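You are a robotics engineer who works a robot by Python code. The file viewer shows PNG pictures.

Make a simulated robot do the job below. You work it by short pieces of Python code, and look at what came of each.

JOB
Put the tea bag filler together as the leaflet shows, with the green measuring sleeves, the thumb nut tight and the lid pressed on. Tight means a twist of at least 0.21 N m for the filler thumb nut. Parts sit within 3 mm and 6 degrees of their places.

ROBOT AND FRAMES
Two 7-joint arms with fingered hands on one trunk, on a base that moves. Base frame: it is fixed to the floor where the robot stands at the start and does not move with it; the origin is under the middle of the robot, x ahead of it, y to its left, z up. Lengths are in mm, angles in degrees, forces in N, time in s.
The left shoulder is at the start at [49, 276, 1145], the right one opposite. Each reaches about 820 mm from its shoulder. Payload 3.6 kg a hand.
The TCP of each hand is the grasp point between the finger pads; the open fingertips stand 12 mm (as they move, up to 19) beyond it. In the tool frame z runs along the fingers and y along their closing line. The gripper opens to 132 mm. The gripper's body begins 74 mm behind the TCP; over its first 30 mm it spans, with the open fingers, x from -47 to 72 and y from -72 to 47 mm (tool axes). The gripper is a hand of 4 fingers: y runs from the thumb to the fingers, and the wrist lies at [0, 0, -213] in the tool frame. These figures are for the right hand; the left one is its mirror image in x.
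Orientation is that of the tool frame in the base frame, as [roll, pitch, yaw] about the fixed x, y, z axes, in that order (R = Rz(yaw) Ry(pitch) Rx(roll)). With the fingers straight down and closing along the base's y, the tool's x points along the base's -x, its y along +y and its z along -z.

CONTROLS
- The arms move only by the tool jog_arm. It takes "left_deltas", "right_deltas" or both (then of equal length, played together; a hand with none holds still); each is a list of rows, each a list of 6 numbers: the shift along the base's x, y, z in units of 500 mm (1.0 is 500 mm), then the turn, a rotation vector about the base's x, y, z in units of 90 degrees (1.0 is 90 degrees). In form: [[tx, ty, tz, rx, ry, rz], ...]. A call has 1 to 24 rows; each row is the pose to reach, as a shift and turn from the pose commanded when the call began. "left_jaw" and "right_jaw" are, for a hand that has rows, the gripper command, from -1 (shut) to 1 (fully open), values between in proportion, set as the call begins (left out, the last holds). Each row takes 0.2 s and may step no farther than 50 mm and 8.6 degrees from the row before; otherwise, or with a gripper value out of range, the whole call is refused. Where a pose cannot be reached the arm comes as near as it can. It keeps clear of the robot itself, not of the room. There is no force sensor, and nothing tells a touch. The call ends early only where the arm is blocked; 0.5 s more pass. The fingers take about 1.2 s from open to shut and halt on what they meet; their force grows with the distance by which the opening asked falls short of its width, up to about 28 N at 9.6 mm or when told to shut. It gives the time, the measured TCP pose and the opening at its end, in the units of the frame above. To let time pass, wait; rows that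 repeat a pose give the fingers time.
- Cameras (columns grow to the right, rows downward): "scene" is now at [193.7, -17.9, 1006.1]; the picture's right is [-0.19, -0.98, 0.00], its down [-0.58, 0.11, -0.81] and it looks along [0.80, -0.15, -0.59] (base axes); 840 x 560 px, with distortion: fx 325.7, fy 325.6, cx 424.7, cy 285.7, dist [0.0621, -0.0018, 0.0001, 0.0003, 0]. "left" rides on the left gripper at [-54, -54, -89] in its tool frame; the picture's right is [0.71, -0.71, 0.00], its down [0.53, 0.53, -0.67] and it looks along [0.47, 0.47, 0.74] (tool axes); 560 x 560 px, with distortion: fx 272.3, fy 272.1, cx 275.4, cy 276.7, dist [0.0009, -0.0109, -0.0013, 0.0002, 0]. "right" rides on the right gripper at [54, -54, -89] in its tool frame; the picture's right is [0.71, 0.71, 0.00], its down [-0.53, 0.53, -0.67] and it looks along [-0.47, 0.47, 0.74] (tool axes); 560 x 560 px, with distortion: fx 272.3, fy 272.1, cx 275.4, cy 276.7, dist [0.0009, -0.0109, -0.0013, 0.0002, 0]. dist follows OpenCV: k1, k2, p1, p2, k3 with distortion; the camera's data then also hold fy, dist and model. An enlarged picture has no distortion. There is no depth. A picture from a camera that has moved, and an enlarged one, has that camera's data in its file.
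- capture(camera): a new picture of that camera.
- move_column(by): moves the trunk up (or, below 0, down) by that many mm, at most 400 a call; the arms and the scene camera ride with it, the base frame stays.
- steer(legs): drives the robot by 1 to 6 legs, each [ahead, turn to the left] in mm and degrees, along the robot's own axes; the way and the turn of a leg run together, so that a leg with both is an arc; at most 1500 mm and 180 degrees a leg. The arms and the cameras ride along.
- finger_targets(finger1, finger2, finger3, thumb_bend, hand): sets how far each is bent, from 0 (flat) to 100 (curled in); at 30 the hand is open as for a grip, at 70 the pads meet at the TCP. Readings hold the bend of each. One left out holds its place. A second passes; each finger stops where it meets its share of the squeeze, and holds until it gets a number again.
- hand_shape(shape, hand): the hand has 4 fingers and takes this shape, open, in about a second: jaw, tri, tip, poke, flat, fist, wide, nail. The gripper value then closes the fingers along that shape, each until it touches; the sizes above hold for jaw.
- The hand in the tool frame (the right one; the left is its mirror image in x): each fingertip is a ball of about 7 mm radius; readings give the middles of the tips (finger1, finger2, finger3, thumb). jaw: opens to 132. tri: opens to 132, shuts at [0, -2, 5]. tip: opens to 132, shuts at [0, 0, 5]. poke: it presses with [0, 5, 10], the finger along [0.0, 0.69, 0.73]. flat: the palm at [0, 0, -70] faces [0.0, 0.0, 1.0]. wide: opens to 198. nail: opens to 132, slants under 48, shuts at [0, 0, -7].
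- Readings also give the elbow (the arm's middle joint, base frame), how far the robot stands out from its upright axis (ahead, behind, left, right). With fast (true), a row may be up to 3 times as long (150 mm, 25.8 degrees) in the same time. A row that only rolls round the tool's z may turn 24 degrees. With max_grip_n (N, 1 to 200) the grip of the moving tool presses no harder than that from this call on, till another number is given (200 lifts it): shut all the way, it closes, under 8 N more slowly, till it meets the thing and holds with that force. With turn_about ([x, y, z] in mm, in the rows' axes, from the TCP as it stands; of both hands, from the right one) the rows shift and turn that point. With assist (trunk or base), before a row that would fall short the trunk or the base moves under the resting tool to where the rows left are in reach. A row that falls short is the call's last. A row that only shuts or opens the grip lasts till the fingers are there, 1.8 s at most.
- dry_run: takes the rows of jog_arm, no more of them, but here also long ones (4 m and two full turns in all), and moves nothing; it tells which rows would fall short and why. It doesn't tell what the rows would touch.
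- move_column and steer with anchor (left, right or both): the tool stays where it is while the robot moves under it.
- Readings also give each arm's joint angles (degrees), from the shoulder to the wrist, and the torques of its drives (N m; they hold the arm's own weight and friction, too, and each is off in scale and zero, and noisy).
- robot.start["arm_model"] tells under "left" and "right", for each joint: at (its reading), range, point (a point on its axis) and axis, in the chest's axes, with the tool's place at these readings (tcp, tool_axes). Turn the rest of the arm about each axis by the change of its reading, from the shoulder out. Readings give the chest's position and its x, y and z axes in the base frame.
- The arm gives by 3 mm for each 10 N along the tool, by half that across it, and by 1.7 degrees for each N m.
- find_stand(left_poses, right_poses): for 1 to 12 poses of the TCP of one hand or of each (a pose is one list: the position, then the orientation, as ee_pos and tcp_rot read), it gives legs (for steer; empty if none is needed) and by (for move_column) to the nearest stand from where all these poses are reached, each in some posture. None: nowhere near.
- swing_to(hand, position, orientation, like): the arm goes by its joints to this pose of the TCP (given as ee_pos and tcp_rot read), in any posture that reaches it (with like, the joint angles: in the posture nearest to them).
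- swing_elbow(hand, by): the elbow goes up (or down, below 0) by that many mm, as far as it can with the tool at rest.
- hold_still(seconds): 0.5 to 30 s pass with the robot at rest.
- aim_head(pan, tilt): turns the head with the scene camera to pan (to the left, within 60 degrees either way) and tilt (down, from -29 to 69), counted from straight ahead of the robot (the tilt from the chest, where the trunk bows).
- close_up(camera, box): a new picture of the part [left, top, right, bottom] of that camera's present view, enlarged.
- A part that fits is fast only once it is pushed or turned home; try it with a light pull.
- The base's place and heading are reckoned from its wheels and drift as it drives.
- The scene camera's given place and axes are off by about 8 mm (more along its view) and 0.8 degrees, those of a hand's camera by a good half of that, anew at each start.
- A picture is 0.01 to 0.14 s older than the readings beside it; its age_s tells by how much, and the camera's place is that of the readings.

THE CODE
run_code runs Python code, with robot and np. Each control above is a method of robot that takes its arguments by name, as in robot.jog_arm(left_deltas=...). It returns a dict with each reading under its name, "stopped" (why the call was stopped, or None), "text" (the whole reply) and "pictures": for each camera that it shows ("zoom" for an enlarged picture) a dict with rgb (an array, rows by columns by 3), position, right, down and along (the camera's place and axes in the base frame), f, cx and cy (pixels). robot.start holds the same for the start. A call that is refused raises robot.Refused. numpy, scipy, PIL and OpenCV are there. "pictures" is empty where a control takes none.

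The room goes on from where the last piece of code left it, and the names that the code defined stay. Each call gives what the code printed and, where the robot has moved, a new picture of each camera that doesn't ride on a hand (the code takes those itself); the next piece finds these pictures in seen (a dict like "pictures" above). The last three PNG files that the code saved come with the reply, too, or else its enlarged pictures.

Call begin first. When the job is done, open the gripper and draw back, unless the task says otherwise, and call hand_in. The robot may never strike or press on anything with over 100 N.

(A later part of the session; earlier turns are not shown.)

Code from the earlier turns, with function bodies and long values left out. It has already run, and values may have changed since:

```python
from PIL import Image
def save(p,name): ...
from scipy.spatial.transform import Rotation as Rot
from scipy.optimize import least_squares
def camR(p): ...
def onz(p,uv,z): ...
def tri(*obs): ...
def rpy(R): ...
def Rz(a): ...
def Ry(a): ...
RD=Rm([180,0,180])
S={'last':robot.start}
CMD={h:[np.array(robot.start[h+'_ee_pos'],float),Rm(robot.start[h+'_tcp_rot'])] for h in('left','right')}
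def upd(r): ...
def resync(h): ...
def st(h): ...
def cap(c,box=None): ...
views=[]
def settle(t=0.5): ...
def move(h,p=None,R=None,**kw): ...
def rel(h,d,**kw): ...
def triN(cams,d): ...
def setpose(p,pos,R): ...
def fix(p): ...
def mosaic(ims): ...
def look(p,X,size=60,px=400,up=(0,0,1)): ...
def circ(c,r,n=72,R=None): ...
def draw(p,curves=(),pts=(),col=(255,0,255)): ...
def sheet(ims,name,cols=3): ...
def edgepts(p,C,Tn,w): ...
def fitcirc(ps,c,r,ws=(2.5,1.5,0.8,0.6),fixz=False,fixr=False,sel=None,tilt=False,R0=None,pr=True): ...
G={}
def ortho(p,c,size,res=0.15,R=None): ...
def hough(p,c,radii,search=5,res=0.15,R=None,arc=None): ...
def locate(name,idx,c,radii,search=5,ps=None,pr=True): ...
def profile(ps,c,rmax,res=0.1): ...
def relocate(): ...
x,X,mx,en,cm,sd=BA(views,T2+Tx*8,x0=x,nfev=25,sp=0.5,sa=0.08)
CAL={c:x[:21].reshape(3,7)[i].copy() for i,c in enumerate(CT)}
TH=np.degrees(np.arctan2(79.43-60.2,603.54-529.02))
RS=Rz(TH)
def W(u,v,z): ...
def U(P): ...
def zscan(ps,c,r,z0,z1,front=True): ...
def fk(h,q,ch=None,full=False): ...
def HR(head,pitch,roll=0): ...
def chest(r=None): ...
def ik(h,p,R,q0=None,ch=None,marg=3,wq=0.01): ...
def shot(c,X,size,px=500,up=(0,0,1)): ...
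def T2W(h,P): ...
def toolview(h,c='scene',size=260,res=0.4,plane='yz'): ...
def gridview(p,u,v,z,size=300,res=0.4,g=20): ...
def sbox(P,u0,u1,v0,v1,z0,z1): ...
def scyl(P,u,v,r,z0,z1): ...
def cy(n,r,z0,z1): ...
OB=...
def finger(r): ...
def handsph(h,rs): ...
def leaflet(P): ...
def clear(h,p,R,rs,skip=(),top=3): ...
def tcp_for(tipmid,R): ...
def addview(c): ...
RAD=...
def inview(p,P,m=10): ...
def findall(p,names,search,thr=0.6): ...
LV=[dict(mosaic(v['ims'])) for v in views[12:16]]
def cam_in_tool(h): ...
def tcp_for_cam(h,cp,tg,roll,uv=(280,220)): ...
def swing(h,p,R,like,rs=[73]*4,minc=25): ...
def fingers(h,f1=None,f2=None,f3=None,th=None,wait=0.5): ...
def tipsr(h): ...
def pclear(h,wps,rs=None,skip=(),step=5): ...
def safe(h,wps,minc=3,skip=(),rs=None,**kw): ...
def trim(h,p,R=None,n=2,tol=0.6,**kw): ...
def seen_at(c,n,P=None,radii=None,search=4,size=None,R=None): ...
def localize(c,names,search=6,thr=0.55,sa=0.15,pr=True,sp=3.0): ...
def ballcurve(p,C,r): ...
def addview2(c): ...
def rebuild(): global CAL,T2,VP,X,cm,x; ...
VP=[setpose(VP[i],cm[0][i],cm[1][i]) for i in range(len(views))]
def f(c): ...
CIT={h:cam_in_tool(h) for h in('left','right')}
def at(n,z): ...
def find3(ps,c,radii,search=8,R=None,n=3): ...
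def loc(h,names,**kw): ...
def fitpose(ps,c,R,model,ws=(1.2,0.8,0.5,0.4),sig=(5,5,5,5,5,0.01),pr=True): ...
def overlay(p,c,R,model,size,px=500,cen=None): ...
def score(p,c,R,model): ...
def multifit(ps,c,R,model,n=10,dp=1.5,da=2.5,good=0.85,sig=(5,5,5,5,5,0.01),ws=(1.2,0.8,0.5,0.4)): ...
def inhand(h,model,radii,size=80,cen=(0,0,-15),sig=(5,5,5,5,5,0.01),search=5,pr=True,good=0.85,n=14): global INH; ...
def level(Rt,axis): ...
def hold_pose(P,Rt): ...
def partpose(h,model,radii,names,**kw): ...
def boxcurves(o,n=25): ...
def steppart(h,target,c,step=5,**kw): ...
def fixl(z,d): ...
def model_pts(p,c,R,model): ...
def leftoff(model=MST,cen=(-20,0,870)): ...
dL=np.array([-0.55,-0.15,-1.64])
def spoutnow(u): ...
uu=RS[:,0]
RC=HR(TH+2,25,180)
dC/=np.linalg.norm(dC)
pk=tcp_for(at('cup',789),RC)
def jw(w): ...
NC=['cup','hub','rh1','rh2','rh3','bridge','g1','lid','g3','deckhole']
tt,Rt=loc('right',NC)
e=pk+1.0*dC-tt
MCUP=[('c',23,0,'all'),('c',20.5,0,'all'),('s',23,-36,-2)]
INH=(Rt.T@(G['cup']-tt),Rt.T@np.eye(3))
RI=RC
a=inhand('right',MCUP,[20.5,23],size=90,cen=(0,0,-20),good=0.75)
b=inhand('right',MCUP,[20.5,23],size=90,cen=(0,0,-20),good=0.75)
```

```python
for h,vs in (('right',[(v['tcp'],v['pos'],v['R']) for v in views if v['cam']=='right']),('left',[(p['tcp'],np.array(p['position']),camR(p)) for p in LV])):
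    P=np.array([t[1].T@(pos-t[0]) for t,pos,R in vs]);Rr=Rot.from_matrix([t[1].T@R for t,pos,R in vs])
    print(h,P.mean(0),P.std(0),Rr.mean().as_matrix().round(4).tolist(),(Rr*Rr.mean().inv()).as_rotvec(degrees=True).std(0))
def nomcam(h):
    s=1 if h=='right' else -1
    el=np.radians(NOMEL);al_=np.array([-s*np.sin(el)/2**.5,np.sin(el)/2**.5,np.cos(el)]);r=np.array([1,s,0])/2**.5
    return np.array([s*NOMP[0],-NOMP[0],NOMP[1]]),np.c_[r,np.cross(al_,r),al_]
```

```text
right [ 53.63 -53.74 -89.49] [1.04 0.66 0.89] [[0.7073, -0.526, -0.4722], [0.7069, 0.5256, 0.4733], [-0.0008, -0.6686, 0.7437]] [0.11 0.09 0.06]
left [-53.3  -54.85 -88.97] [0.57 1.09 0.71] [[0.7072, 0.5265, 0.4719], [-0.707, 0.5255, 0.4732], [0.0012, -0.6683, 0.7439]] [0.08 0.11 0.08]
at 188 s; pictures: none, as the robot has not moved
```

```python
NOMP=(53.8,-89.3);NOMEL=41.96
def setcit():
    for h in('left','right'):
        p,R=nomcam(h);c=CAL[h];CIT[h]=(p+R@c[:3],R@Rot.from_rotvec(c[3:6],degrees=True).as_matrix())
setcit();print(CIT)
def tool_of(h,pos,Rc):
    Rt=Rc@CIT[h][1].T;return pos-Rt@CIT[h][0],Rt
def ptool(p): return tool_of(p['cam'],p['position'],camR(p))
for i,v in enumerate(views):
    if v['cam']=='right':
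        t,R=tool_of('right',cm[0][i],cm[1][i]);print(i,'cmd-true',v['cmd'][0]-t,'read-true',v['tcp'][0]-t)
def localize(c,names,search=5,thr=0.55,sa=0.1,pr=True,sp=1.0,extra=None):
    obs=[];p0=fix(cap(c))
    for n in names:
        if not inview(p0,G[n],5): continue
        try: Q,s,z=seen_at(c,n,search=search)
        except Exception as e: continue
        if s>thr: v=Q-z['position'];obs.append((n,v/np.linalg.norm(v),s))
    o=p0['position']
    def f(x):
        R=Rot.from_rotvec(x[3:],degrees=True).as_matrix();out=[]
        for n,v,s in obs:
            d=G[n]-(o+x[:3]);out+=list(np.cross(d,R@v)/(0.08+0.0003*np.linalg.norm(d)))
        return np.r_[out,x[:3]/sp,x[3:]/sa]
    s=least_squares(f,np.zeros(6),loss='cauchy',f_scale=3);x=s.x;R=Rot.from_rotvec(x[3:],degrees=True).as_matrix()
    sd=np.sqrt(np.diag(np.linalg.inv(s.jac.T@s.jac)))
    res={n:round(float(np.linalg.norm(np.cross(G[n]-o-x[:3],R@v))),2) for n,v,_ in obs}
    if pr: print('loc',c,x,'sd',sd[:3],res)
    CAMP[c]=(o+x[:3],R@camR(p0))
    if c=='scene': return CAMP[c]
    return tool_of(c,*CAMP[c])
CAMP={}
def tshot(c,X,size): 
    z=shot(c,X,size)['src'];return setpose(z,*CAMP[c])
def inhand(h,model,radii,size=80,cen=(0,0,-15),sig=(5,5,5,5,5,0.01),search=5,pr=True,good=0.85,n=14):
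    global INH
    tp,Rt=ptool(fix(cap(h)));c=tp+Rt@INH[0];R=Rt@INH[1];z=shot(h,c+R@np.array(cen),size)['src'];tp,Rt=ptool(z)
    c=tp+Rt@INH[0];R=Rt@INH[1]
    if radii:
        Q,s=hough(z,c,radii,search,R=R);v=Q-z['position'];c=z['position']+v/np.linalg.norm(v)*np.linalg.norm(c-z['position'])
    sc,c,R=multifit([z],c,R,model,sig=sig,good=good,n=n);new=(Rt.T@(c-tp),Rt.T@R)
    if pr: print('  U',U(c),'tilt(u,v)',np.degrees((RS.T@R[:,2])[:2]),'in hand',new[0],'moved',new[0]-INH[0],'turned',round(float(np.degrees(np.arccos(min(1,new[1][:,2]@INH[1][:,2])))),2),'score',round(sc,2))
    INH=new
    return overlay(z,c,R,model,size,560,c+R@np.array(cen))
kw=dict(size=90,cen=(0,0,-20),good=0.75)
a=inhand('right',MCUP,[20.5,23],**kw)
safe('right',[hold_pose(W(-90,-110,822),RI),hold_pose(W(-90,0,822),RI),hold_pose(W(-85,0,814.5),RI)],skip=('cup',),step=15,minc=5);settle()
NC=['hub','rh1','rh2','rh3','bridge','g1','lid','g3','deckhole']
c,Rs,im=partpose('right',MCUP,[20.5,23],NC,**kw)
sheet([im,cap('right'),shot('left',W(-65,0,810),160,560)],'a.png')
```

```text
{'left': (array([-54.08, -50.29, -94.97]), array([[ 0.7 ,  0.53,  0.47],
       [-0.71,  0.53,  0.46],
       [-0.  , -0.66,  0.75]])), 'right': (array([ 54.8 , -59.32, -86.39]), array([[ 0.71, -0.53, -0.47],
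       [ 0.71,  0.53,  0.47],
       [-0.01, -0.67,  0.75]]))}
0 cmd-true [-0.72  0.06  0.66] read-true [-0.72  0.06  0.66]
1 cmd-true [0.34 2.86 0.22] read-true [0.04 0.16 0.12]
2 cmd-true [-1.66  1.06 -0.98] read-true [-0.16  0.26  0.22]
3 cmd-true [-0.24  0.65  0.85] read-true [-0.44 -0.55 -1.65]
4 cmd-true [0.82 0.63 1.48] read-true [ 0.02 -1.37 -0.22]
5 cmd-true [-0.19  0.18  2.1 ] read-true [1.41 0.48 0.8 ]
6 cmd-true [1.89 3.18 1.72] read-true [-0.11  1.08  0.12]
7 cmd-true [60.78  2.57 -7.53] read-true [ 0.18 -0.03 -0.13]
8 cmd-true [61.54  4.28 -7.78] read-true [-0.66 -0.32 -1.48]
9 cmd-true [ 75.59 -55.69 -23.53] read-true [ 0.29  0.81 -0.83]
10 cmd-true [ 15.8   82.82 -13.18] read-true [0.   0.22 0.22]
12 cmd-true [-0.57  0.25  0.24] read-true [0.97 0.62 0.32]
13 cmd-true [-0.04 -0.14 -0.52] read-true [ 0.37 -0.12 -0.22]
14 cmd-true [0.48 0.43 0.14] read-true [-0.34 -0.47  1.04]
  U [ -68.52 -120.68  815.34] tilt(u,v) [-0.35  0.21] in hand [12.47 -0.45 -2.11] moved [-1.22  0.75 -1.35] turned 0.16 score 0.93
clear [(14.4, 'deck', 'f1'), (14.4, 'table', 'f3'), (24.7, 'plate', 'f2'), (26.0, 'spout', 'f1')]
t=191.1 right pos [443.2  37.8 804.2] rot [-179.9  -65.5   16.1] err [-0.53  0.7   2.99] [ 0.18 -0.47 -0.28] w 88.2 
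   q [  5.3  -2.  -51.7  92.1 -47.5 -47.  145.3] tau [ 2.67 -2.39 -0.41  1.98  0.37 -0.14  0.04] bend [0.0, 59.0, 0.0, 58.0]
loc right [ 0.6   0.7  -0.31  0.03  0.02  0.04] sd [0.7  0.19 0.2 ] {'hub': 0.06, 'rh1': 0.08, 'bridge': 0.11, 'deckhole': 0.01}
PART U [-86.94   1.53 810.75] tilt [-1.58 -0.04] inhand [ 6.34 -0.13 -0.42] cmd-true [ 1.29 -1.64 -2.5 ]
at 192 s; pictures: scene, a.png
```

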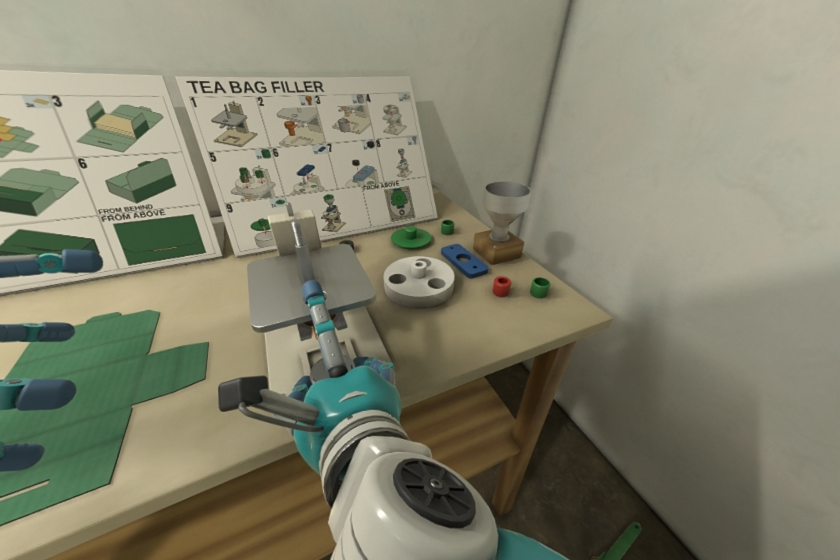

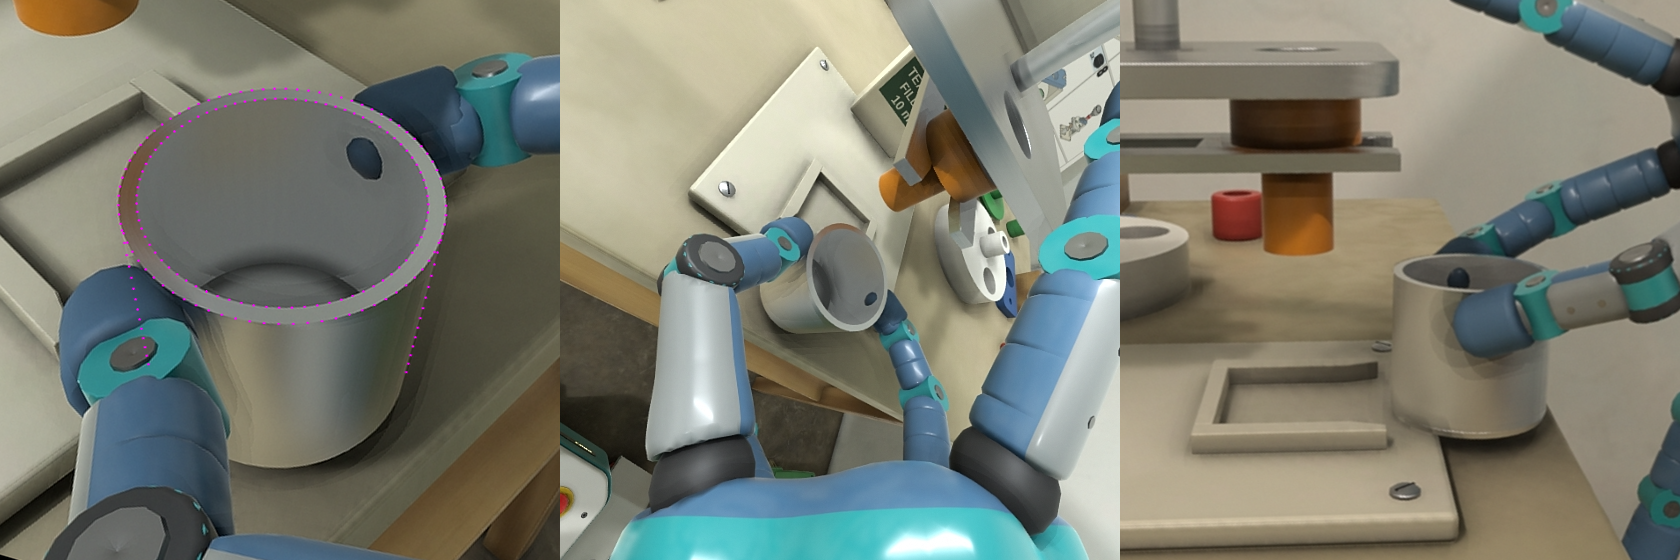

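```python
rel('right',[0,0,4.0],step=4);settle()
c,Rs,im=partpose('right',MCUP,[20.5,23],NC,**kw);st('right')
settle(1.0)
c,Rs,im=partpose('right',MCUP,[20.5,23],NC,**kw);print(S['last']['right_fingertips'])
sheet([im,shot('left',W(-75,0,795),90,560)],'a.png')
```

```text
t=192.2 right pos [444.3  37.1 805.4] rot [180.  -65.1  16.1] err [0.57 0.   0.19] [ 0.03 -0.1  -0.37] w 88.3 
   q [  5.4  -1.9 -51.5  92.5 -46.6 -47.4 144.5] tau [ 5.53 -3.6  -0.46  5.48 -0.48  0.33  0.04] bend [0.0, 59.0, 0.0, 58.0]
loc right [ 0.03  0.14  0.79 -0.01 -0.01 -0.  ] sd [0.76 0.59 0.52] {'hub': 0.1, 'rh1': 0.08, 'bridge': 0.08}
PART U [-85.05  -0.84 810.25] tilt [-2.49 -0.21] inhand [ 5.71 -0.22 -0.03] cmd-true [-1.03  0.31  1.24]
t=192.7 right pos [444.   36.8 805.3] rot [180.  -65.1  16.1] err [ 0.27 -0.3   0.09] [ 0.03 -0.1  -0.37] w 88.3 
   q [  5.3  -1.8 -51.5  92.6 -46.6 -47.4 144.5] tau [ 5.78 -3.47 -0.25  5.3  -0.46  0.23  0.03] bend [0.0, 59.0, 0.0, 58.0]
loc right [ 0.04  0.14  0.79 -0.01 -0.   -0.  ] sd [0.76 0.59 0.52] {'hub': 0.1, 'rh1': 0.08, 'bridge': 0.08}
PART U [-85.15  -0.83 810.27] tilt [-2.55 -0.19] inhand [ 5.71 -0.21 -0.03] cmd-true [-0.94  0.32  1.24]
[[99.8, 0.1, -12.1], [-0.4, 25.3, 5.0], [-98.8, -0.3, -12.3], [-0.6, -25.7, 4.7]]
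at 194 s; pictures: scene, a.png
```

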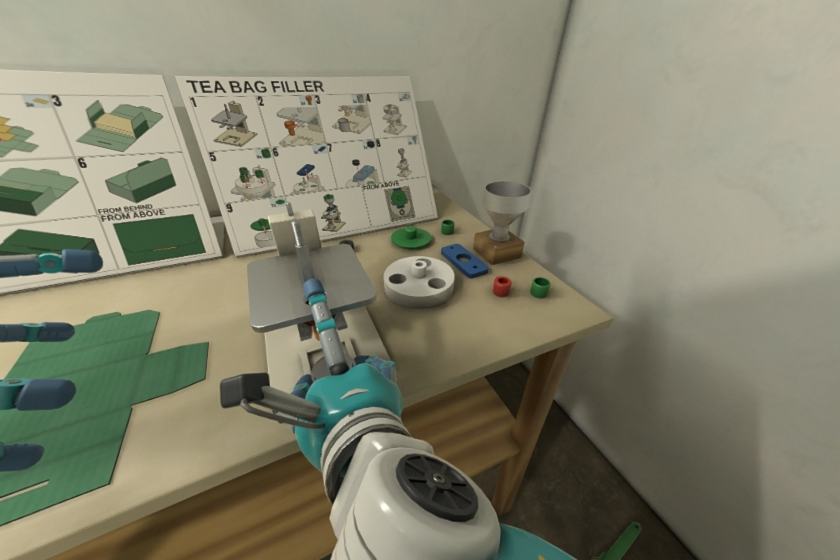

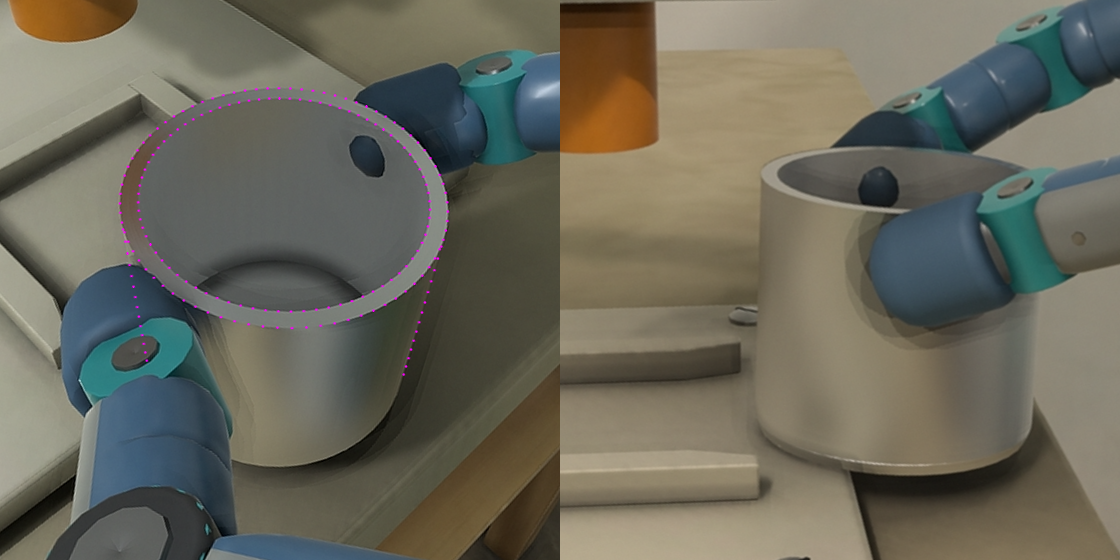

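```python
rel('right',RS@np.array([12,0.6,0.3]),step=3);settle()
c,Rs,im=partpose('right',MCUP,[20.5,23],NC,**kw)
a=shot('left',W(-65,0,795),100,560)
if U(c)[0]>-77 and abs(U(c)[1])<2:
    d=W(-61,0,0)-c;d[2]=0
    print(clear('right',CMD['right'][0]+d,RI,tipsr('right'),('cup',)))
    rel('right',d,step=3);settle()
    c,Rs,im=partpose('right',MCUP,[20.5,23],NC,**kw)
sheet([im,a,shot('left',W(-65,0,795),100,560)],'a.png')
```

```text
t=194.9 right pos [455.7  40.3 806.2] rot [-179.9  -65.1   16.1] err [ 0.5  -0.37  0.69] [ 0.07 -0.08 -0.28] w 88.3 
   q [  7.   -2.9 -50.4  90.5 -45.9 -46.8 144.3] tau [ 6.96 -4.03 -0.48  5.13 -0.37  0.27  0.03] bend [0.0, 59.0, 0.0, 58.0]
loc right [-0.24  0.49  0.44  0.    0.02 -0.01] sd [0.69 0.2  0.19] {'hub': 0.08, 'rh1': 0.14, 'bridge': 0.19, 'deckhole': 0.03}
PART U [-72.96   0.49 810.75] tilt [-1.57 -0.17] inhand [ 5.79 -0.24  0.05] cmd-true [-0.85 -0.38  1.09]
[(3.8, 'table', 'f3'), (14.4, 'deck', 'f1'), (19.5, 'spindle', 'f1')]
t=196.5 right pos [467.8  44.1 804.3] rot [180.  -65.1  16.1] err [ 0.9   0.91 -1.21] [ 0.03 -0.1  -0.37] w 88.3 
   q [  8.7  -3.7 -49.3  88.5 -45.2 -46.1 144.2] tau [ 7.16 -3.94 -0.16  4.58 -0.28  0.24  0.02] bend [0.0, 59.0, 0.0, 58.0]
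loc right [-0.43 -0.25  0.02 -0.    0.03 -0.03] sd [0.69 0.23 0.19] {'rh1': 0.06, 'bridge': 0.05, 'deckhole': 0.01}
PART U [-61.3    0.01 810.6 ] tilt [0.02 0.06] inhand [ 5.93 -0.2   0.17] cmd-true [-0.36 -0.29  1.31]
at 197 s; pictures: scene, a.png
```

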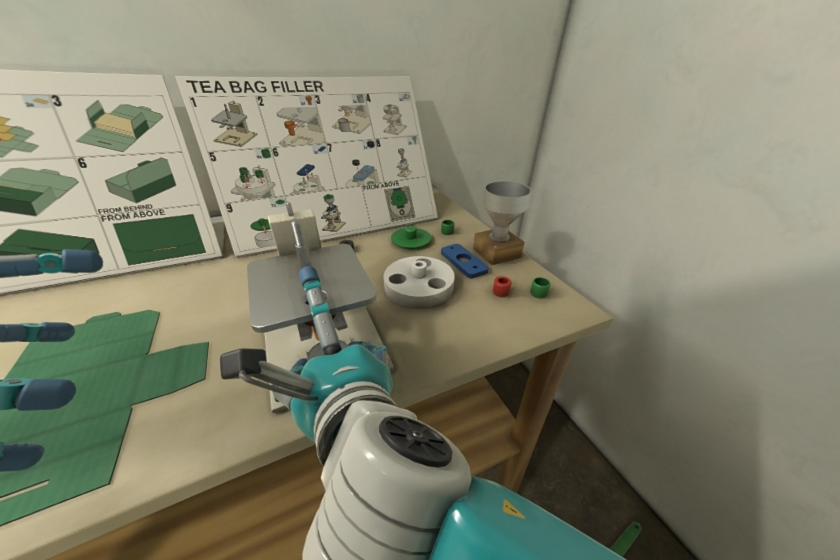

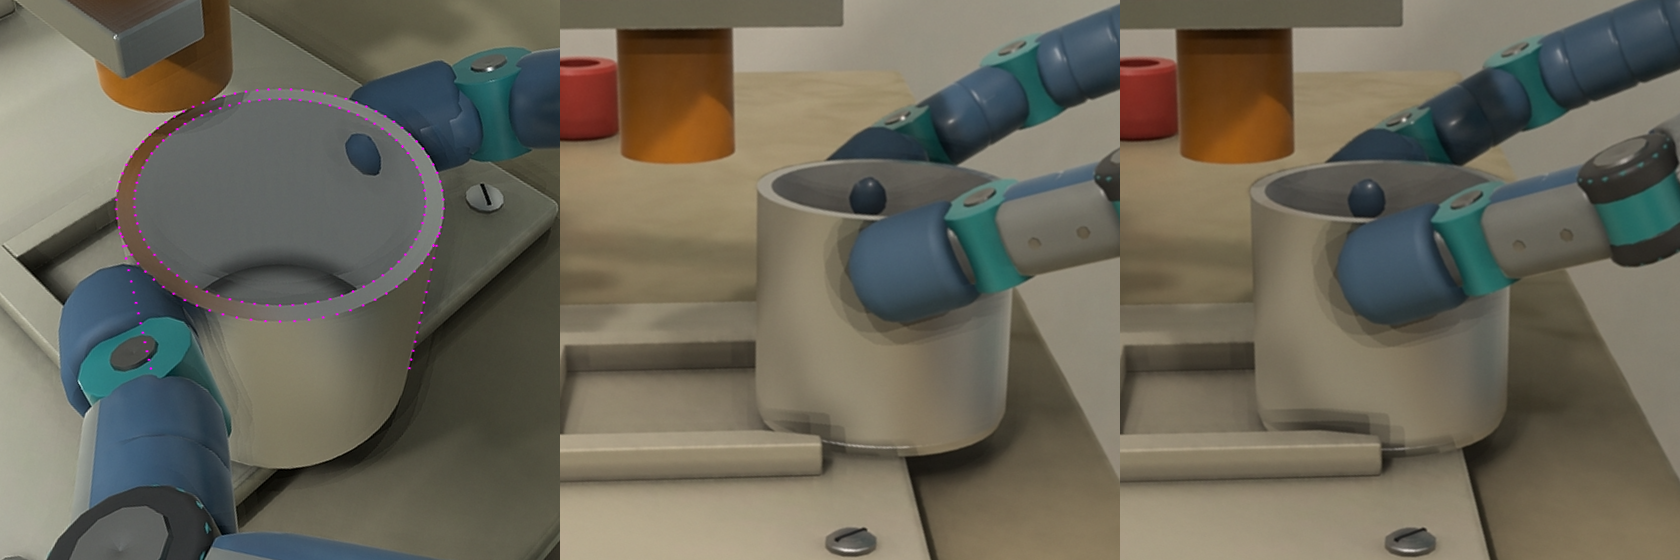

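```python
fingers('right',f2=49,th=49,wait=1)
OB['cup']=('c',-61.3,0,23,769,811)
p0=CMD['right'][0].copy()
safe('right',[(p0-48*uu,RI)],minc=2,step=10);
fingers('right',f2=66,th=66,wait=1.5)
RP=HR(TH,22,180)
print(clear('right',tcp_for(W(-62,0,793),RP),RP,tipsr('right'),('cup',),4))
safe('right',[(tcp_for(W(-100,0,793),RP),RP)],minc=2,step=10);settle()
def cupnow(u):
    tt,Rt=loc('right',NC,pr=False);zr=tshot('right',W(u,0,795),90);zl=fixl(shot('left',W(u,0,795),100)['src'],dL)
    Q,s=hough(zr,W(u,0,810.7),[20.5,23],6)
    sc,c,Rs=multifit([zr],Q,np.eye(3),MCUP,n=8,dp=1,da=1,good=0.7);print('cup',round(sc,2),U(c),np.degrees((RS.T@Rs[:,2])[:2]),'tips',U(tt+5*Rt[:,2]))
    return c,[overlay(zr,c,Rs,MCUP,90,600,c-[0,0,15]),overlay(zl,c,Rs,MCUP,100,600,c-[0,0,15])]
c,ims=cupnow(-61);sheet(ims,'a.png')
```

```text
tips [[99.8, 0.1, -12.1], [0.6, 41.1, 5.4], [-100.6, -0.1, -13.0], [0.3, -41.6, 4.8]] bend [0.0, 49.0, 0.0, 49.0]
clear [(7.4, 'table', 'f3'), (10.9, 'cup', 'f2'), (16.2, 'deck', 'f1'), (23.8, 'railR', 'f2')]
t=200.3 right pos [421.5  30.4 805. ] rot [-179.8  -65.3   16.2] err [ 1.08 -0.8  -0.51] [ 0.17 -0.26 -0.09] w 93.4 
   q [  1.6  -0.5 -53.3  96.4 -48.6 -48.  144.3] tau [ 4.77 -3.43 -0.74  4.68 -0.5   0.33  0.1 ] bend [0.0, 49.0, 0.0, 49.0]
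tips [[99.8, 0.1, -12.1], [0.2, 13.6, 5.1], [-100.6, -0.1, -13.0], [0.3, -12.5, 5.3]] bend [0.0, 66.0, 0.0, 66.0]
[(6.2, 'deck', 'f1'), (10.2, 'table', 'f3'), (12.5, 'railR', 'f2'), (12.9, 'railL', 'th')]
clear [(10.2, 'cup', 'th'), (15.8, 'deck', 'f1'), (24.5, 'table', 'f2'), (27.2, 'plate', 'f2')]
t=203.7 right pos [427.3  33.5 793.9] rot [-179.5  -68.1   13.8] err [-0.5  -0.08  0.13] [ 0.21 -0.05 -0.21] w 85.8 
   q [  0.9  -2.6 -52.2  90.6 -57.7 -44.1 152.4] tau [ 5.33 -3.72 -1.01  5.18 -0.35  0.15  0.03] bend [0.0, 66.0, 0.0, 66.0]
cup 0.93 [-61.42   2.17 810.62] [-0.11  0.05] tips [-100.     -0.73  792.25]
at 204 s; pictures: scene, a.png
```

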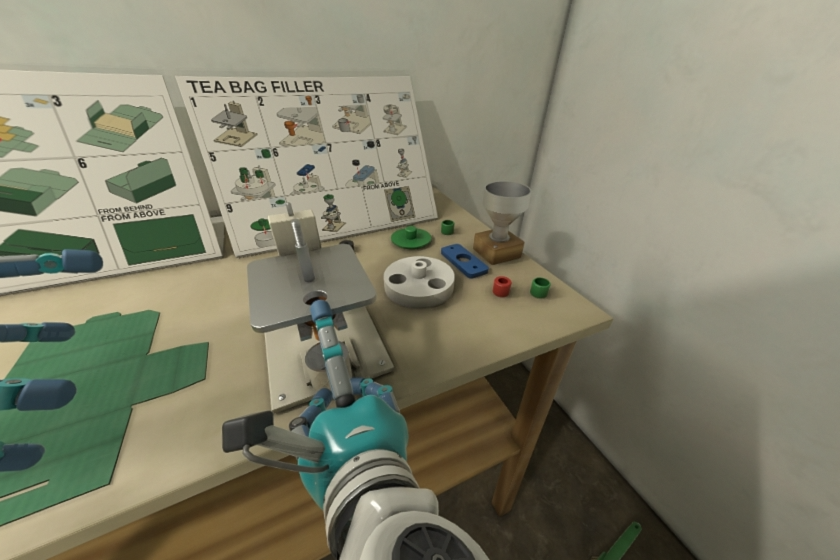

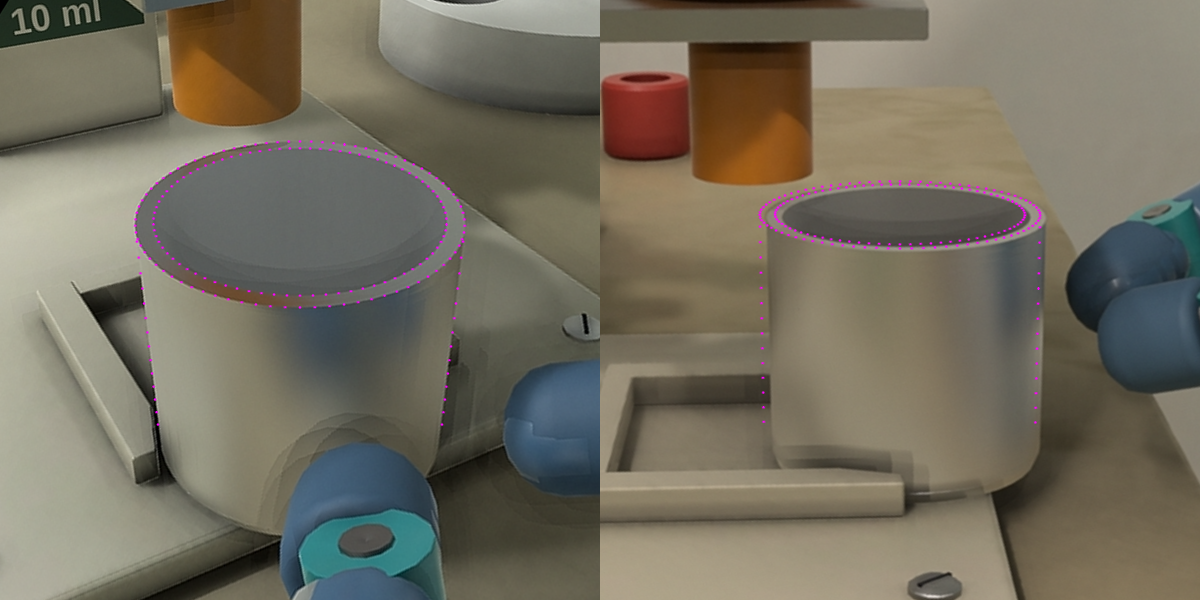

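```python
rel('right',RS@np.array([24,0.5,0.5]),step=4);settle()
c,ims=cupnow(-51)
if abs(U(c)[1])<1.5 and U(c)[0]>-56:
    rel('right',uu*(-37.3-U(c)[0]),step=3);settle()
    c,ims=cupnow(-37.5)
sheet(ims,'a.png')
```

```text
t=205.9 right pos [450.3  40.2 794.9] rot [-179.4  -68.1   13.6] err [-0.62  0.14  0.63] [ 0.24 -0.04 -0.31] w 85.8 
   q [  4.4  -4.6 -50.   86.7 -56.1 -43.1 151.9] tau [ 6.21 -4.27 -0.57  5.35 -0.38  0.16  0.01] bend [0.0, 66.0, 0.0, 66.0]
cup 0.77 [-48.64   0.82 811.  ] [-0.09 -0.02] tips [-75.43   0.88 793.8 ]
t=207.6 right pos [461.2  42.7 794.4] rot [-179.6  -68.    13.8] err [-0.7  -0.19  0.13] [ 0.15  0.04 -0.3 ] w 85.8 
   q [  6.9  -4.8 -49.8  84.8 -55.  -43.5 152.7] tau [ 7.02 -4.12 -0.65  4.95 -0.51  0.3   0.07] bend [0.0, 66.0, 0.0, 66.0]
cup 0.72 [-36.78   0.88 810.74] [0.02 0.16] tips [-63.85   1.21 793.42]
at 208 s; pictures: scene, a.png
```

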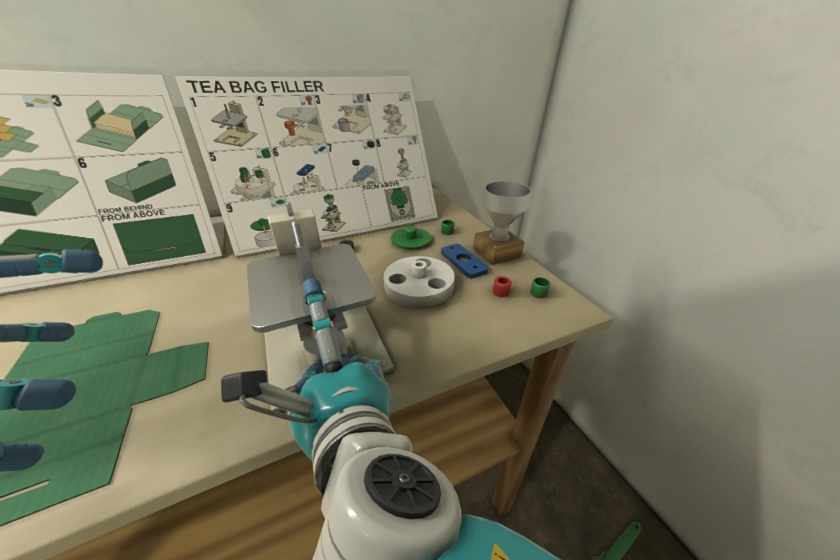

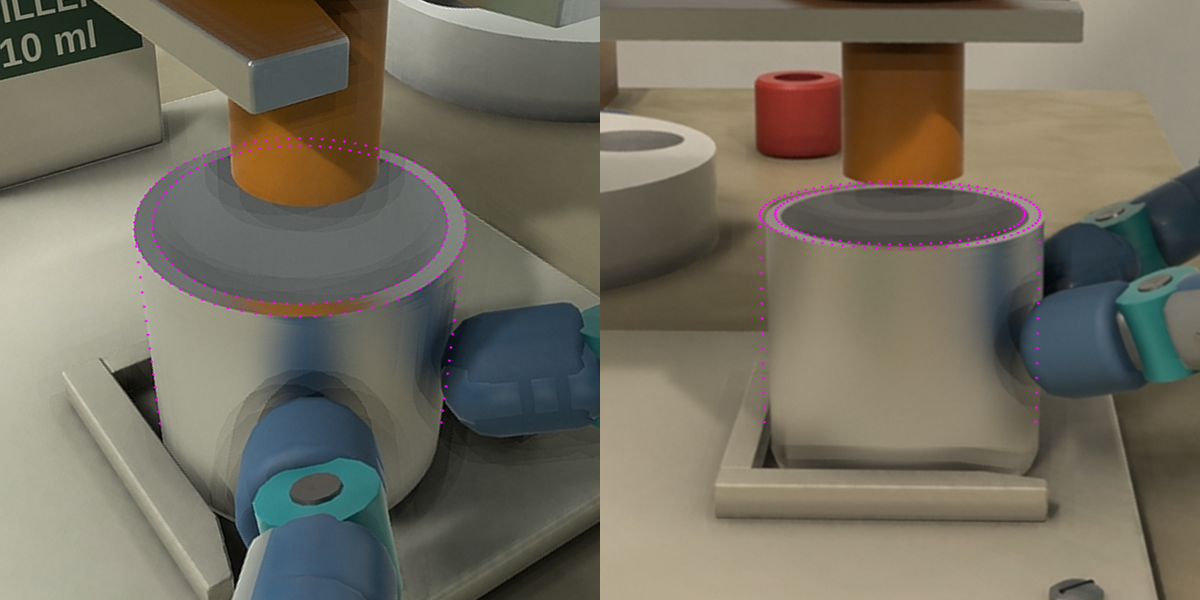

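```python
OB['cup']=('c',-37,0,23,769,811)
p0=CMD['right'][0].copy()
safe('right',[(p0-20*uu,RP)],minc=1,step=8,skip=('cup',))
safe('right',[(p0-70*uu,RP),(W(-125,-130,880),HR(TH+15,25,180)),(W(-80,-200,960),HR(TH+25,25,180))],minc=8,step=20)
upd(robot.hand_shape(shape='jaw',hand='right'))
safe('left',[(CMD['left'][0]+[0,30,130],CMD['left'][1])],minc=20)
RV=lambda a:Rz(a)@RD
def fs(ps):
    r=robot.find_stand(right_poses=[[float(a) for a in np.r_[p,rpy(R)]] for p,R in ps]);print(r['text'])
far=[(at('g3',775),RV(60)),(at('nut',772),RV(60)),(at('lid',780),RV(60)),(at('hopper',870),RV(60)),(W(0,0,950),RV(60)),(W(36,0,1100),RV(60))]
fs(far)
r=upd(robot.aim_head(pan=0,tilt=65));a=cap('scene');save(a,'a.png');print(r['text'])
```

```text
clear [(8.7, 'deck', 'f1'), (15.8, 'railR', 'f2'), (15.9, 'railL', 'th'), (17.0, 'plate', 'f2')]
t=209.0 right pos [442.9  38.2 793.8] rot [-179.6  -68.1   13.8] err [ 0.37  0.31 -0.47] [ 0.17 -0.06 -0.3 ] w 85.8 
   q [  3.5  -3.7 -51.2  88.1 -56.5 -44.  152.3] tau [ 5.18 -3.91 -0.65  4.85 -0.5   0.28  0.08] bend [0.0, 66.0, 0.0, 66.0]
clear [(10.8, 'deck', 'f1'), (21.1, 'plate', 'f2'), (23.6, 'spout', 'f1'), (23.7, 'cup', 'th')]
t=213.5 right pos [ 501.7 -153.5  959. ] rot [-179.7  -64.9   39.2] err [0.07 0.43 0.1 ] [0.03 0.16 0.  ] w 85.8 
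   q [ 27.6  55.8 -44.9 124.3  22.3 -35.6 128.7] tau [10.97  4.47  4.32  2.85 -0.37  0.41  0.05] bend [0.0, 66.0, 0.0, 66.0]
clear [(65.4, 'table', 'f1'), (107.3, 'deck', 'f3'), (137.5, 'spindle', 'f3'), (142.6, 'forkB', 'f3')]
t=216.8 left pos [ 430.2  259.7 1017.9] rot [153.1 -50.4 -31.4] err [-0.6  3.4  0.8] [ 0.22 -0.01  0.13] w 131.8 
   q [ 50.   95.1 -66.4 124.7 -43.5  22.5  49.5] tau [ 7.69  7.92  5.17  0.15  0.34 -0.06 -0.12] bend [30.0, 30.0, 30.0, 30.0]
legs: [[0.0, 26.6], [335.4, 0.0], [0.0, -26.6]]
by: -200.0
t: 218.1
left_ee_pos: [430.3, 259.6, 1018.0]
left_tcp_rot: [153.1, -50.4, -31.4]
left_width: 131.8
left_shape: jaw
left_bend: [30.0, 30.0, 30.0, 30.0]
left_fingertips: [[-73.0, 0.4, 5.2], [-0.3, 73.0, 4.7], [73.5, -0.2, 5.2], [-0.3, -73.2, 5.1]]
left_joint angles: [50.0, 95.1, -66.4, 124.8, -43.5, 22.5, 49.5]
left_joint torques: [8.26, 8.72, 5.1, 0.19, 0.25, -0.17, -0.03]
left_elbow: [115.9, 579.9, 1250.6]
right_ee_pos: [501.7, -153.6, 959.1]
right_tcp_rot: [-179.8, -64.9, 39.2]
right_width: 131.5
right_shape: jaw
right_bend: [30.0, 30.0, 31.0, 30.0]
right_fingertips: [[73.9, -0.3, 4.3], [0.2, 72.5, 5.2], [-68.5, -0.5, 8.1], [0.0, -72.0, 4.4]]
right_joint angles: [27.6, 55.9, -44.9, 124.3, 22.3, -35.6, 128.7]
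right_joint torques: [11.41, 4.14, 4.02, 2.33, -0.28, 0.32, 0.05]
right_elbow: [169.0, -520.5, 1052.9]
trunk travel left (down, up): [-480.0, 196.0]
robot x, y, heading: [1.8, -2.1, -0.0]
stands out: [562.0, 259.0, 655.0, 589.0]
chest position: [29.9, 0.1, 1204.6]
chest axes: [[0.9994, 0.0, -0.0356], [0.0, 1.0, -0.0001], [0.0356, 0.0001, 0.9994]]
head pan, tilt: [0.1, 65.0]
at 218 s; pictures: scene, a.png
```

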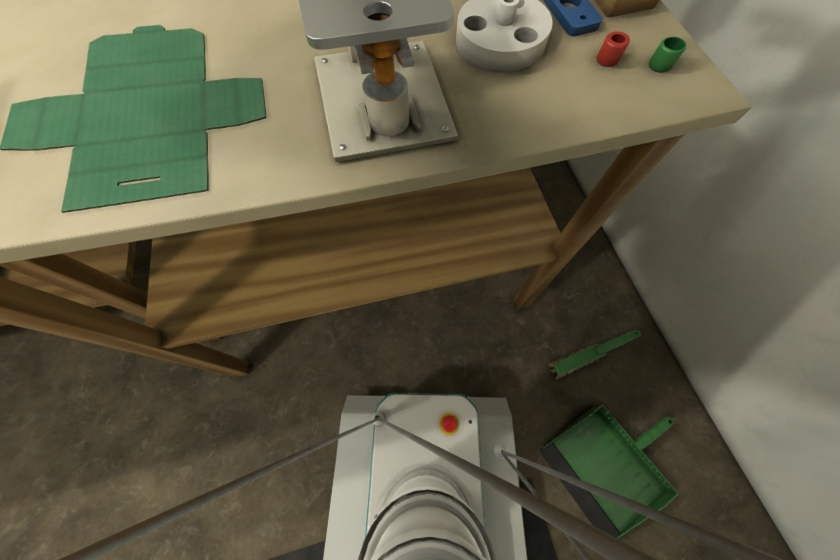

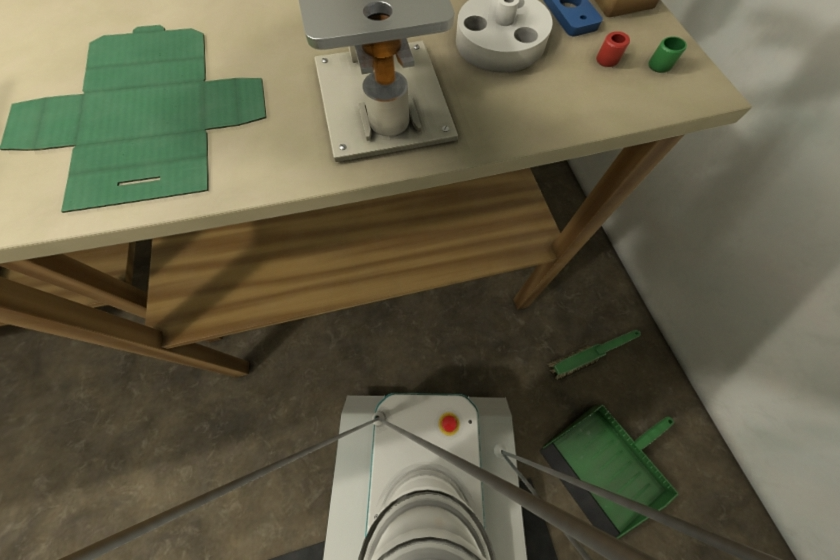

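```python
pa=fix(a)
v5=VP[5];v4=VP[4]
for n,uv in [('legR foot',(522,308)),('legL foot',(245,373)),('brush',(552,372)),('dustpan L',(542,450)),('dustpan T',(603,405))]:
    P=onz(pa,uv,0);print(n,P,U(P))
def raw5(uv): return uv
p5=setpose({'f':272.3,'fy':272.1,'cx':275.4,'cy':276.7,'dist':np.array([0.0009,-0.0109,-0.0013,0.0002,0])},v5['position'],camR(v5))
for n,a_,b_ in [('button',(449.5,423),(412,122)),('rodL',(379,418),(407,179)),('rodR',(501,451),(443,78)),('fenderR corner',(506,398),(381,47))]:
    P,e=tri((pa,a_),(p5,b_));print(n,P,e)
Rf=onz(pa,(522,308),0)
for z in(200,250,300,350,400): print(z,'shelf',U(onz(pa,(165,345),z)),U(onz(pa,(553,262),z)))
print('base front',onz(pa,(430,394),250),onz(pa,(347,397),200),onz(pa,(506,398),200))
```

```text
legR foot [ 541.63 -319.06    0.  ] [ -82.53 -369.9     1.1 ]
legL foot [320.08 554.29   0.  ] [-78.83 531.11   1.1 ]
brush [ 334.15 -388.04    0.  ] [-300.66 -384.84    1.1 ]
dustpan L [ 120.83 -327.28    0.  ] [-492.04 -272.71    1.1 ]
dustpan T [ 243.8  -521.36    0.  ] [-421.46 -491.36    1.1 ]
button [181.26 -51.84 234.63] [0.02 0.02]
rodL [185.24  92.54 319.87] [5.75 5.75]
rodR [ 129.17 -162.05  232.48] [1.61 1.61]
fenderR corner [ 255.36 -224.31   42.05] [6.64 6.64]
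200 shelf [-12.76 622.44 201.1 ] [ -23.73 -426.28  201.1 ]
250 shelf [-33.2  587.73 251.1 ] [ -43.52 -398.71  251.1 ]
300 shelf [-53.63 553.01 301.1 ] [ -63.3  -371.15  301.1 ]
350 shelf [-74.07 518.29 351.1 ] [ -83.09 -343.58  351.1 ]
400 shelf [-94.5  483.58 401.1 ] [-102.87 -316.01  401.1 ]
base front [240.9   -7.06 250.  ] [236.3 193.6 200. ] [ 239.48 -192.49  200.  ]
at 218 s; pictures: none, as the robot has not moved
```

```python
print(chest(),U([1.8,-2.1,0]))
def chest_at(u,v,hd,z):
    Rb=Rz(TH+hd);b=W(u,v,0);b[2]=0
    return b+Rb@np.array([55,0,z]),Rb@Ry(1.3+3.45+(1124-z)*0.0175)
tests={'g3':at('g3',778),'nut':at('nut',775),'lid':at('lid',783),'g1':at('g1',778),'g2':at('g2',778),'hopper':at('hopper',880),'rotor':at('hub',795),'spindle':W(0,0,935),'hop in':W(37,0,1070),'lid in':W(37,0,1080)}
for u,v,hd,z in[(-370,110,0,1124),(-370,60,0,1124),(-350,110,0,1124),(-370,110,0,1204),(-370,110,0,1060)]:
    ch=chest_at(u,v,hd,z);print(u,v,hd,z)
    for n,P in tests.items():
        q,e=ik('right',P,RV(TH+45),[100,50,-75,75,-72,95,90],ch=ch);print('    ',n,q.round(),round(e,1))
```

```text
(array([  55.05,    1.43, 1204.75]), array([[ 1.  , -0.  ,  0.06],
       [-0.  ,  1.  ,  0.  ],
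       [-0.06, -0.  ,  1.  ]])) [-526.04   71.9     1.1 ]
-370 110 0 1124
     g3 [ 72.  51. -83.  50. -83.  70.  57.] 0.0
     nut [ 79.  31. -86.  52. -87.  71.  81.] 0.0
     lid [ 75.  48. -85.  60. -86.  70.  72.] 0.0
     g1 [ 65.  94. -96. 118. -99.  52.  86.] 0.0
     g2 [ 79.  36. -87.  77. -94.  71. 103.] 0.0
     hopper [ 76.  83. -85.  92. -82.  72.  69.] 0.0
     rotor [ 72.  64. -86. 109. -99.  68. 106.] 0.0
     spindle [ 93.  47. -79. 122. -86.  82. 138.] 0.0
     hop in [108.  51. -74. 109. -67.  91. 126.] 0.0
     lid in [109.  51. -74. 108. -66.  92. 126.] 0.0
-370 60 0 1124
     g3 [ 73.  49. -84.  56. -85.  70.  66.] 0.0
     nut [ 81.  23. -87.  47. -87.  72.  84.] 0.0
     lid [ 77.  43. -86.  61. -87.  70.  78.] 0.0
     g1 [  64.   89.  -93.  123. -105.   56.   97.] 0.0
     g2 [ 81.  29. -88.  72. -93.  71. 105.] 0.0
     hopper [ 77.  80. -84.  98. -84.  73.  78.] 0.0
     rotor [  74.   57.  -86.  108. -101.   71.  113.] 0.0
     spindle [ 95.  38. -79. 116. -85.  82. 142.] 0.0
     hop in [110.  42. -75. 103. -67.  91. 129.] 0.0
     lid in [111.  42. -74. 102. -66.  91. 129.] 0.0
-350 110 0 1124
     g3 [ 71.  56. -84.  60. -84.  68.  62.] 0.0
     nut [ 79.  35. -87.  61. -89.  70.  87.] 0.0
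     lid [ 74.  52. -85.  68. -88.  69.  76.] 0.0
     g1 [  64.   96.  -98.  122. -102.   50.   88.] 0.0
     g2 [ 78.  38. -87.  84. -96.  71. 107.] 0.0
     hopper [ 76.  87. -86.  98. -82.  71.  70.] 0.0
     rotor [  71.   66.  -86.  114. -101.   68.  109.] 0.0
     spindle [ 93.  47. -78. 126. -86.  83. 142.] 0.0
     hop in [109.  52. -74. 113. -66.  90. 130.] 0.0
     lid in [110.  52. -73. 112. -65.  91. 129.] 0.0
-370 110 0 1204
     g3 [ 65.  39. -83.  31. -82.  64.  48.] 0.0
     nut [ 72.  19. -88.  33. -87.  65.  72.] 0.0
     lid [ 68.  38. -86.  46. -86.  64.  66.] 0.0
     g1 [  54.   84.  -97.  109. -107.   45.   89.] 0.0
     g2 [ 71.  29. -91.  66. -97.  64.  99.] 0.0
     hopper [ 68.  77. -88.  88. -85.  63.  69.] 0.0
     rotor [  64.   57.  -89.  100. -106.   62.  105.] 0.0
     spindle [ 81.  43. -82. 120. -98.  80. 139.] 0.0
     hop in [ 98.  48. -78. 113. -77.  85. 130.] 0.0
     lid in [ 99.  49. -77. 113. -76.  86. 129.] 0.0
-370 110 0 1060
     g3 [ 78.  57. -82.  57. -82.  76.  60.] 0.0
     nut [ 85.  36. -84.  59. -86.  77.  84.] 0.0
     lid [ 81.  53. -83.  66. -85.  76.  74.] 0.0
     g1 [ 73. 101. -94. 123. -92.  59.  82.] 0.0
     g2 [ 85.  41. -84.  83. -90.  76. 104.] 0.0
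     hopper [ 82.  87. -82.  93. -79.  80.  68.] 0.0
     rotor [ 79.  69. -83. 113. -92.  74. 106.] 0.0
     spindle [102.  51. -76. 121. -75.  85. 136.] 0.0
     hop in [115.  51. -72. 102. -61.  97. 124.] 0.0
     lid in [116.  51. -71. 101. -60.  98. 123.] 0.0
at 218 s; pictures: none, as the robot has not moved
```

```python
pl=setpose({'f':272.3,'fy':272.1,'cx':275.4,'cy':276.7,'dist':np.array([0.0009,-0.0109,-0.0013,0.0002,0])},fix(LV[0])['position'],camR(fix(LV[0])))
for uv in[(248,315),(268,300),(225,345),(250,370),(215,360)]: print(onz(pl,uv,0))
safe('right',[(W(-80,-230,1060),HR(TH+35,35,150))],minc=20)
swing('right',np.array([440,-300,1130.]),RV(60),[90,70,-70,105,-75,95,80])
swing('left',np.array([420,250,1130.]),RV(0),[90,70,-65,105,-75,100,-30])
sheet([cap('left'),cap('right')],'a.png')
```

```text
[-479.1  -666.16    0.  ]
[-285.   -660.53    0.  ]
[-851.28 -768.09    0.  ]
[ -984.27 -1131.16     0.  ]
[-1066.16  -837.56     0.  ]
clear [(115.6, 'deck', 'th'), (132.2, 'table', 'f3'), (154.9, 'hopper', 'f2'), (156.6, 'red', 'f3')]
t=220.6 right pos [ 508.6 -182.1 1058.7] rot [144.9 -45.   94.6] err [-0.53  0.87 -0.2 ] [-0.21  0.29  0.25] w 131.6 
   q [ 67.   78.9 -70.7 124.3  68.1 -26.1  83.6] tau [13.67  3.87  4.7  -0.54 -0.19  0.29  0.02] bend [30.0, 30.0, 31.0, 30.0]
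swing [ 90.  77. -69. 111. -73.  95.  85.] 0.0 [(202.9, 'deck', 'th')]
t=224.4 right pos [ 440.6 -300.1 1129.9] rot [ 179.7   -0.3 -120. ] err [ 0.6 -0.1 -0.1] [-0.11  0.41 -0.  ] w 131.6 
   q [ 94.5  77.8 -74.5 110.9 -71.4  92.4  83.9] tau [15.31  1.69  4.21 -2.33 -0.13 -0.1   0.07] bend [30.0, 30.0, 31.0, 30.0]
swing [ 89.  71. -64. 116. -73.  97. -24.] 0.0 [(175.1, 'spindle', 'th')]
t=227.5 left pos [ 420.1  250.  1129.8] rot [ 179.9    0.  -179.9] err [ 0.1  0.  -0.2] [0.1 0.  0.1] w 131.8 
   q [ 88.6  70.5 -62.8 115.5 -73.3  97.5 -23.9] tau [12.35  3.92  5.26 -0.75  0.08 -0.03 -0.05] bend [30.0, 30.0, 30.0, 30.0]
at 227 s; pictures: scene, a.png
```

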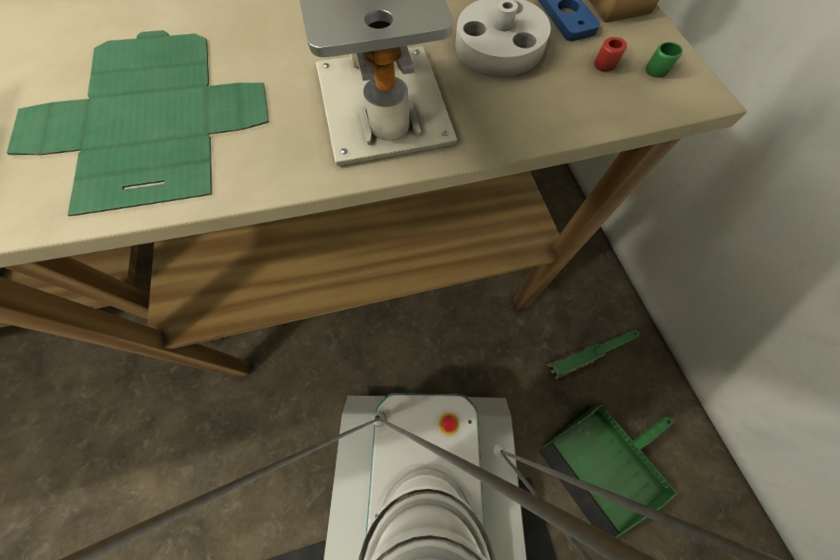

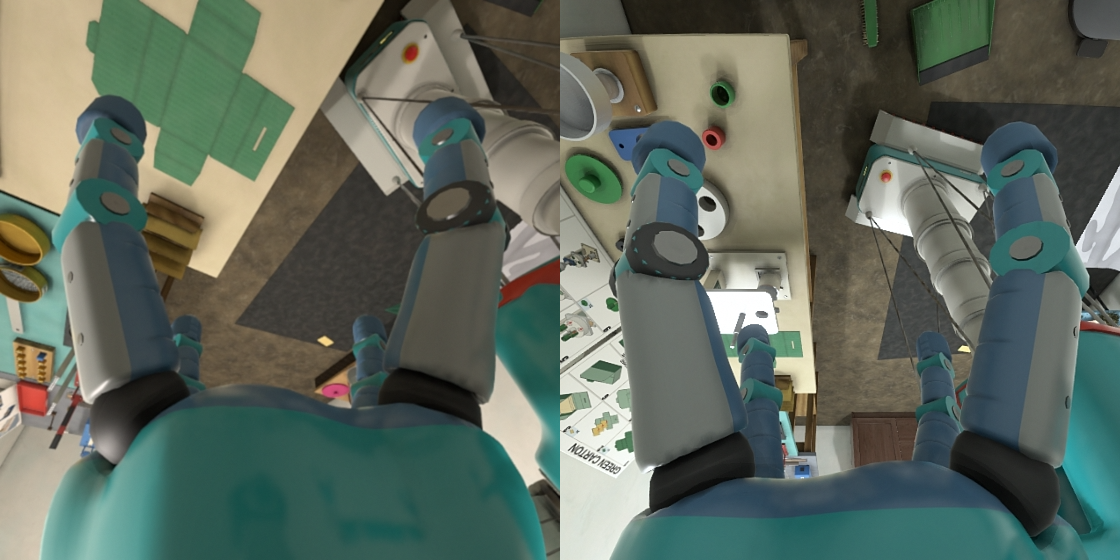

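```python
r=upd(robot.steer(legs=[[0,24],[125,0]]));print(r['robot x, y, heading'],r['stopped'])
r=upd(robot.move_column(by=-70))
r=upd(robot.aim_head(pan=-42,tilt=32));settle(1);print(S['last']['text'])
resync('left');resync('right')
a=fix(cap('scene'))
Image.fromarray(draw(a,[circ(G[n],RAD[n][-1]) for n in ['hub','rotor','g1','g3','lid','hopper','deckhole','bridge']])).save('a.png')
```

```text
[111.5, 53.3, 24.4] None
t: 234.5
left_ee_pos: [389.0, 455.0, 1059.1]
left_tcp_rot: [180.0, 0.0, -155.7]
left_width: 131.8
left_shape: jaw
left_bend: [30.0, 30.0, 30.0, 30.0]
left_fingertips: [[-73.0, 0.4, 5.2], [-0.3, 73.0, 4.7], [73.5, -0.2, 5.2], [-0.3, -73.2, 5.1]]
left_joint angles: [79.4, 64.2, -50.2, 110.7, -78.9, 106.1, -24.6]
left_joint torques: [12.49, 5.28, 5.99, -0.34, 0.05, 0.03, -0.09]
left_elbow: [160.2, 612.9, 1188.5]
right_ee_pos: [634.0, -38.1, 1056.8]
right_tcp_rot: [179.8, 0.2, -95.6]
right_width: 131.6
right_shape: jaw
right_bend: [30.0, 30.0, 31.0, 30.0]
right_fingertips: [[73.9, -0.3, 4.3], [0.2, 72.5, 5.2], [-68.5, -0.5, 8.1], [0.0, -72.0, 4.4]]
right_joint angles: [81.5, 71.8, -56.7, 106.0, -77.8, 101.8, 84.0]
right_joint torques: [15.91, 3.24, 4.56, -1.42, -0.15, -0.08, 0.04]
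right_elbow: [549.2, -309.6, 1207.9]
trunk travel left (down, up): [-416.0, 259.0]
robot x, y, heading: [111.5, 53.4, 24.3]
stands out: [513.0, 250.0, 558.0, 578.0]
chest position: [118.3, 58.4, 1140.1]
chest axes: [[0.9106, 0.412, -0.0334], [-0.4122, 0.9111, 0.0], [0.0304, 0.0138, 0.9994]]
head pan, tilt: [-42.0, 31.9]
at 234 s; pictures: scene, a.png
```

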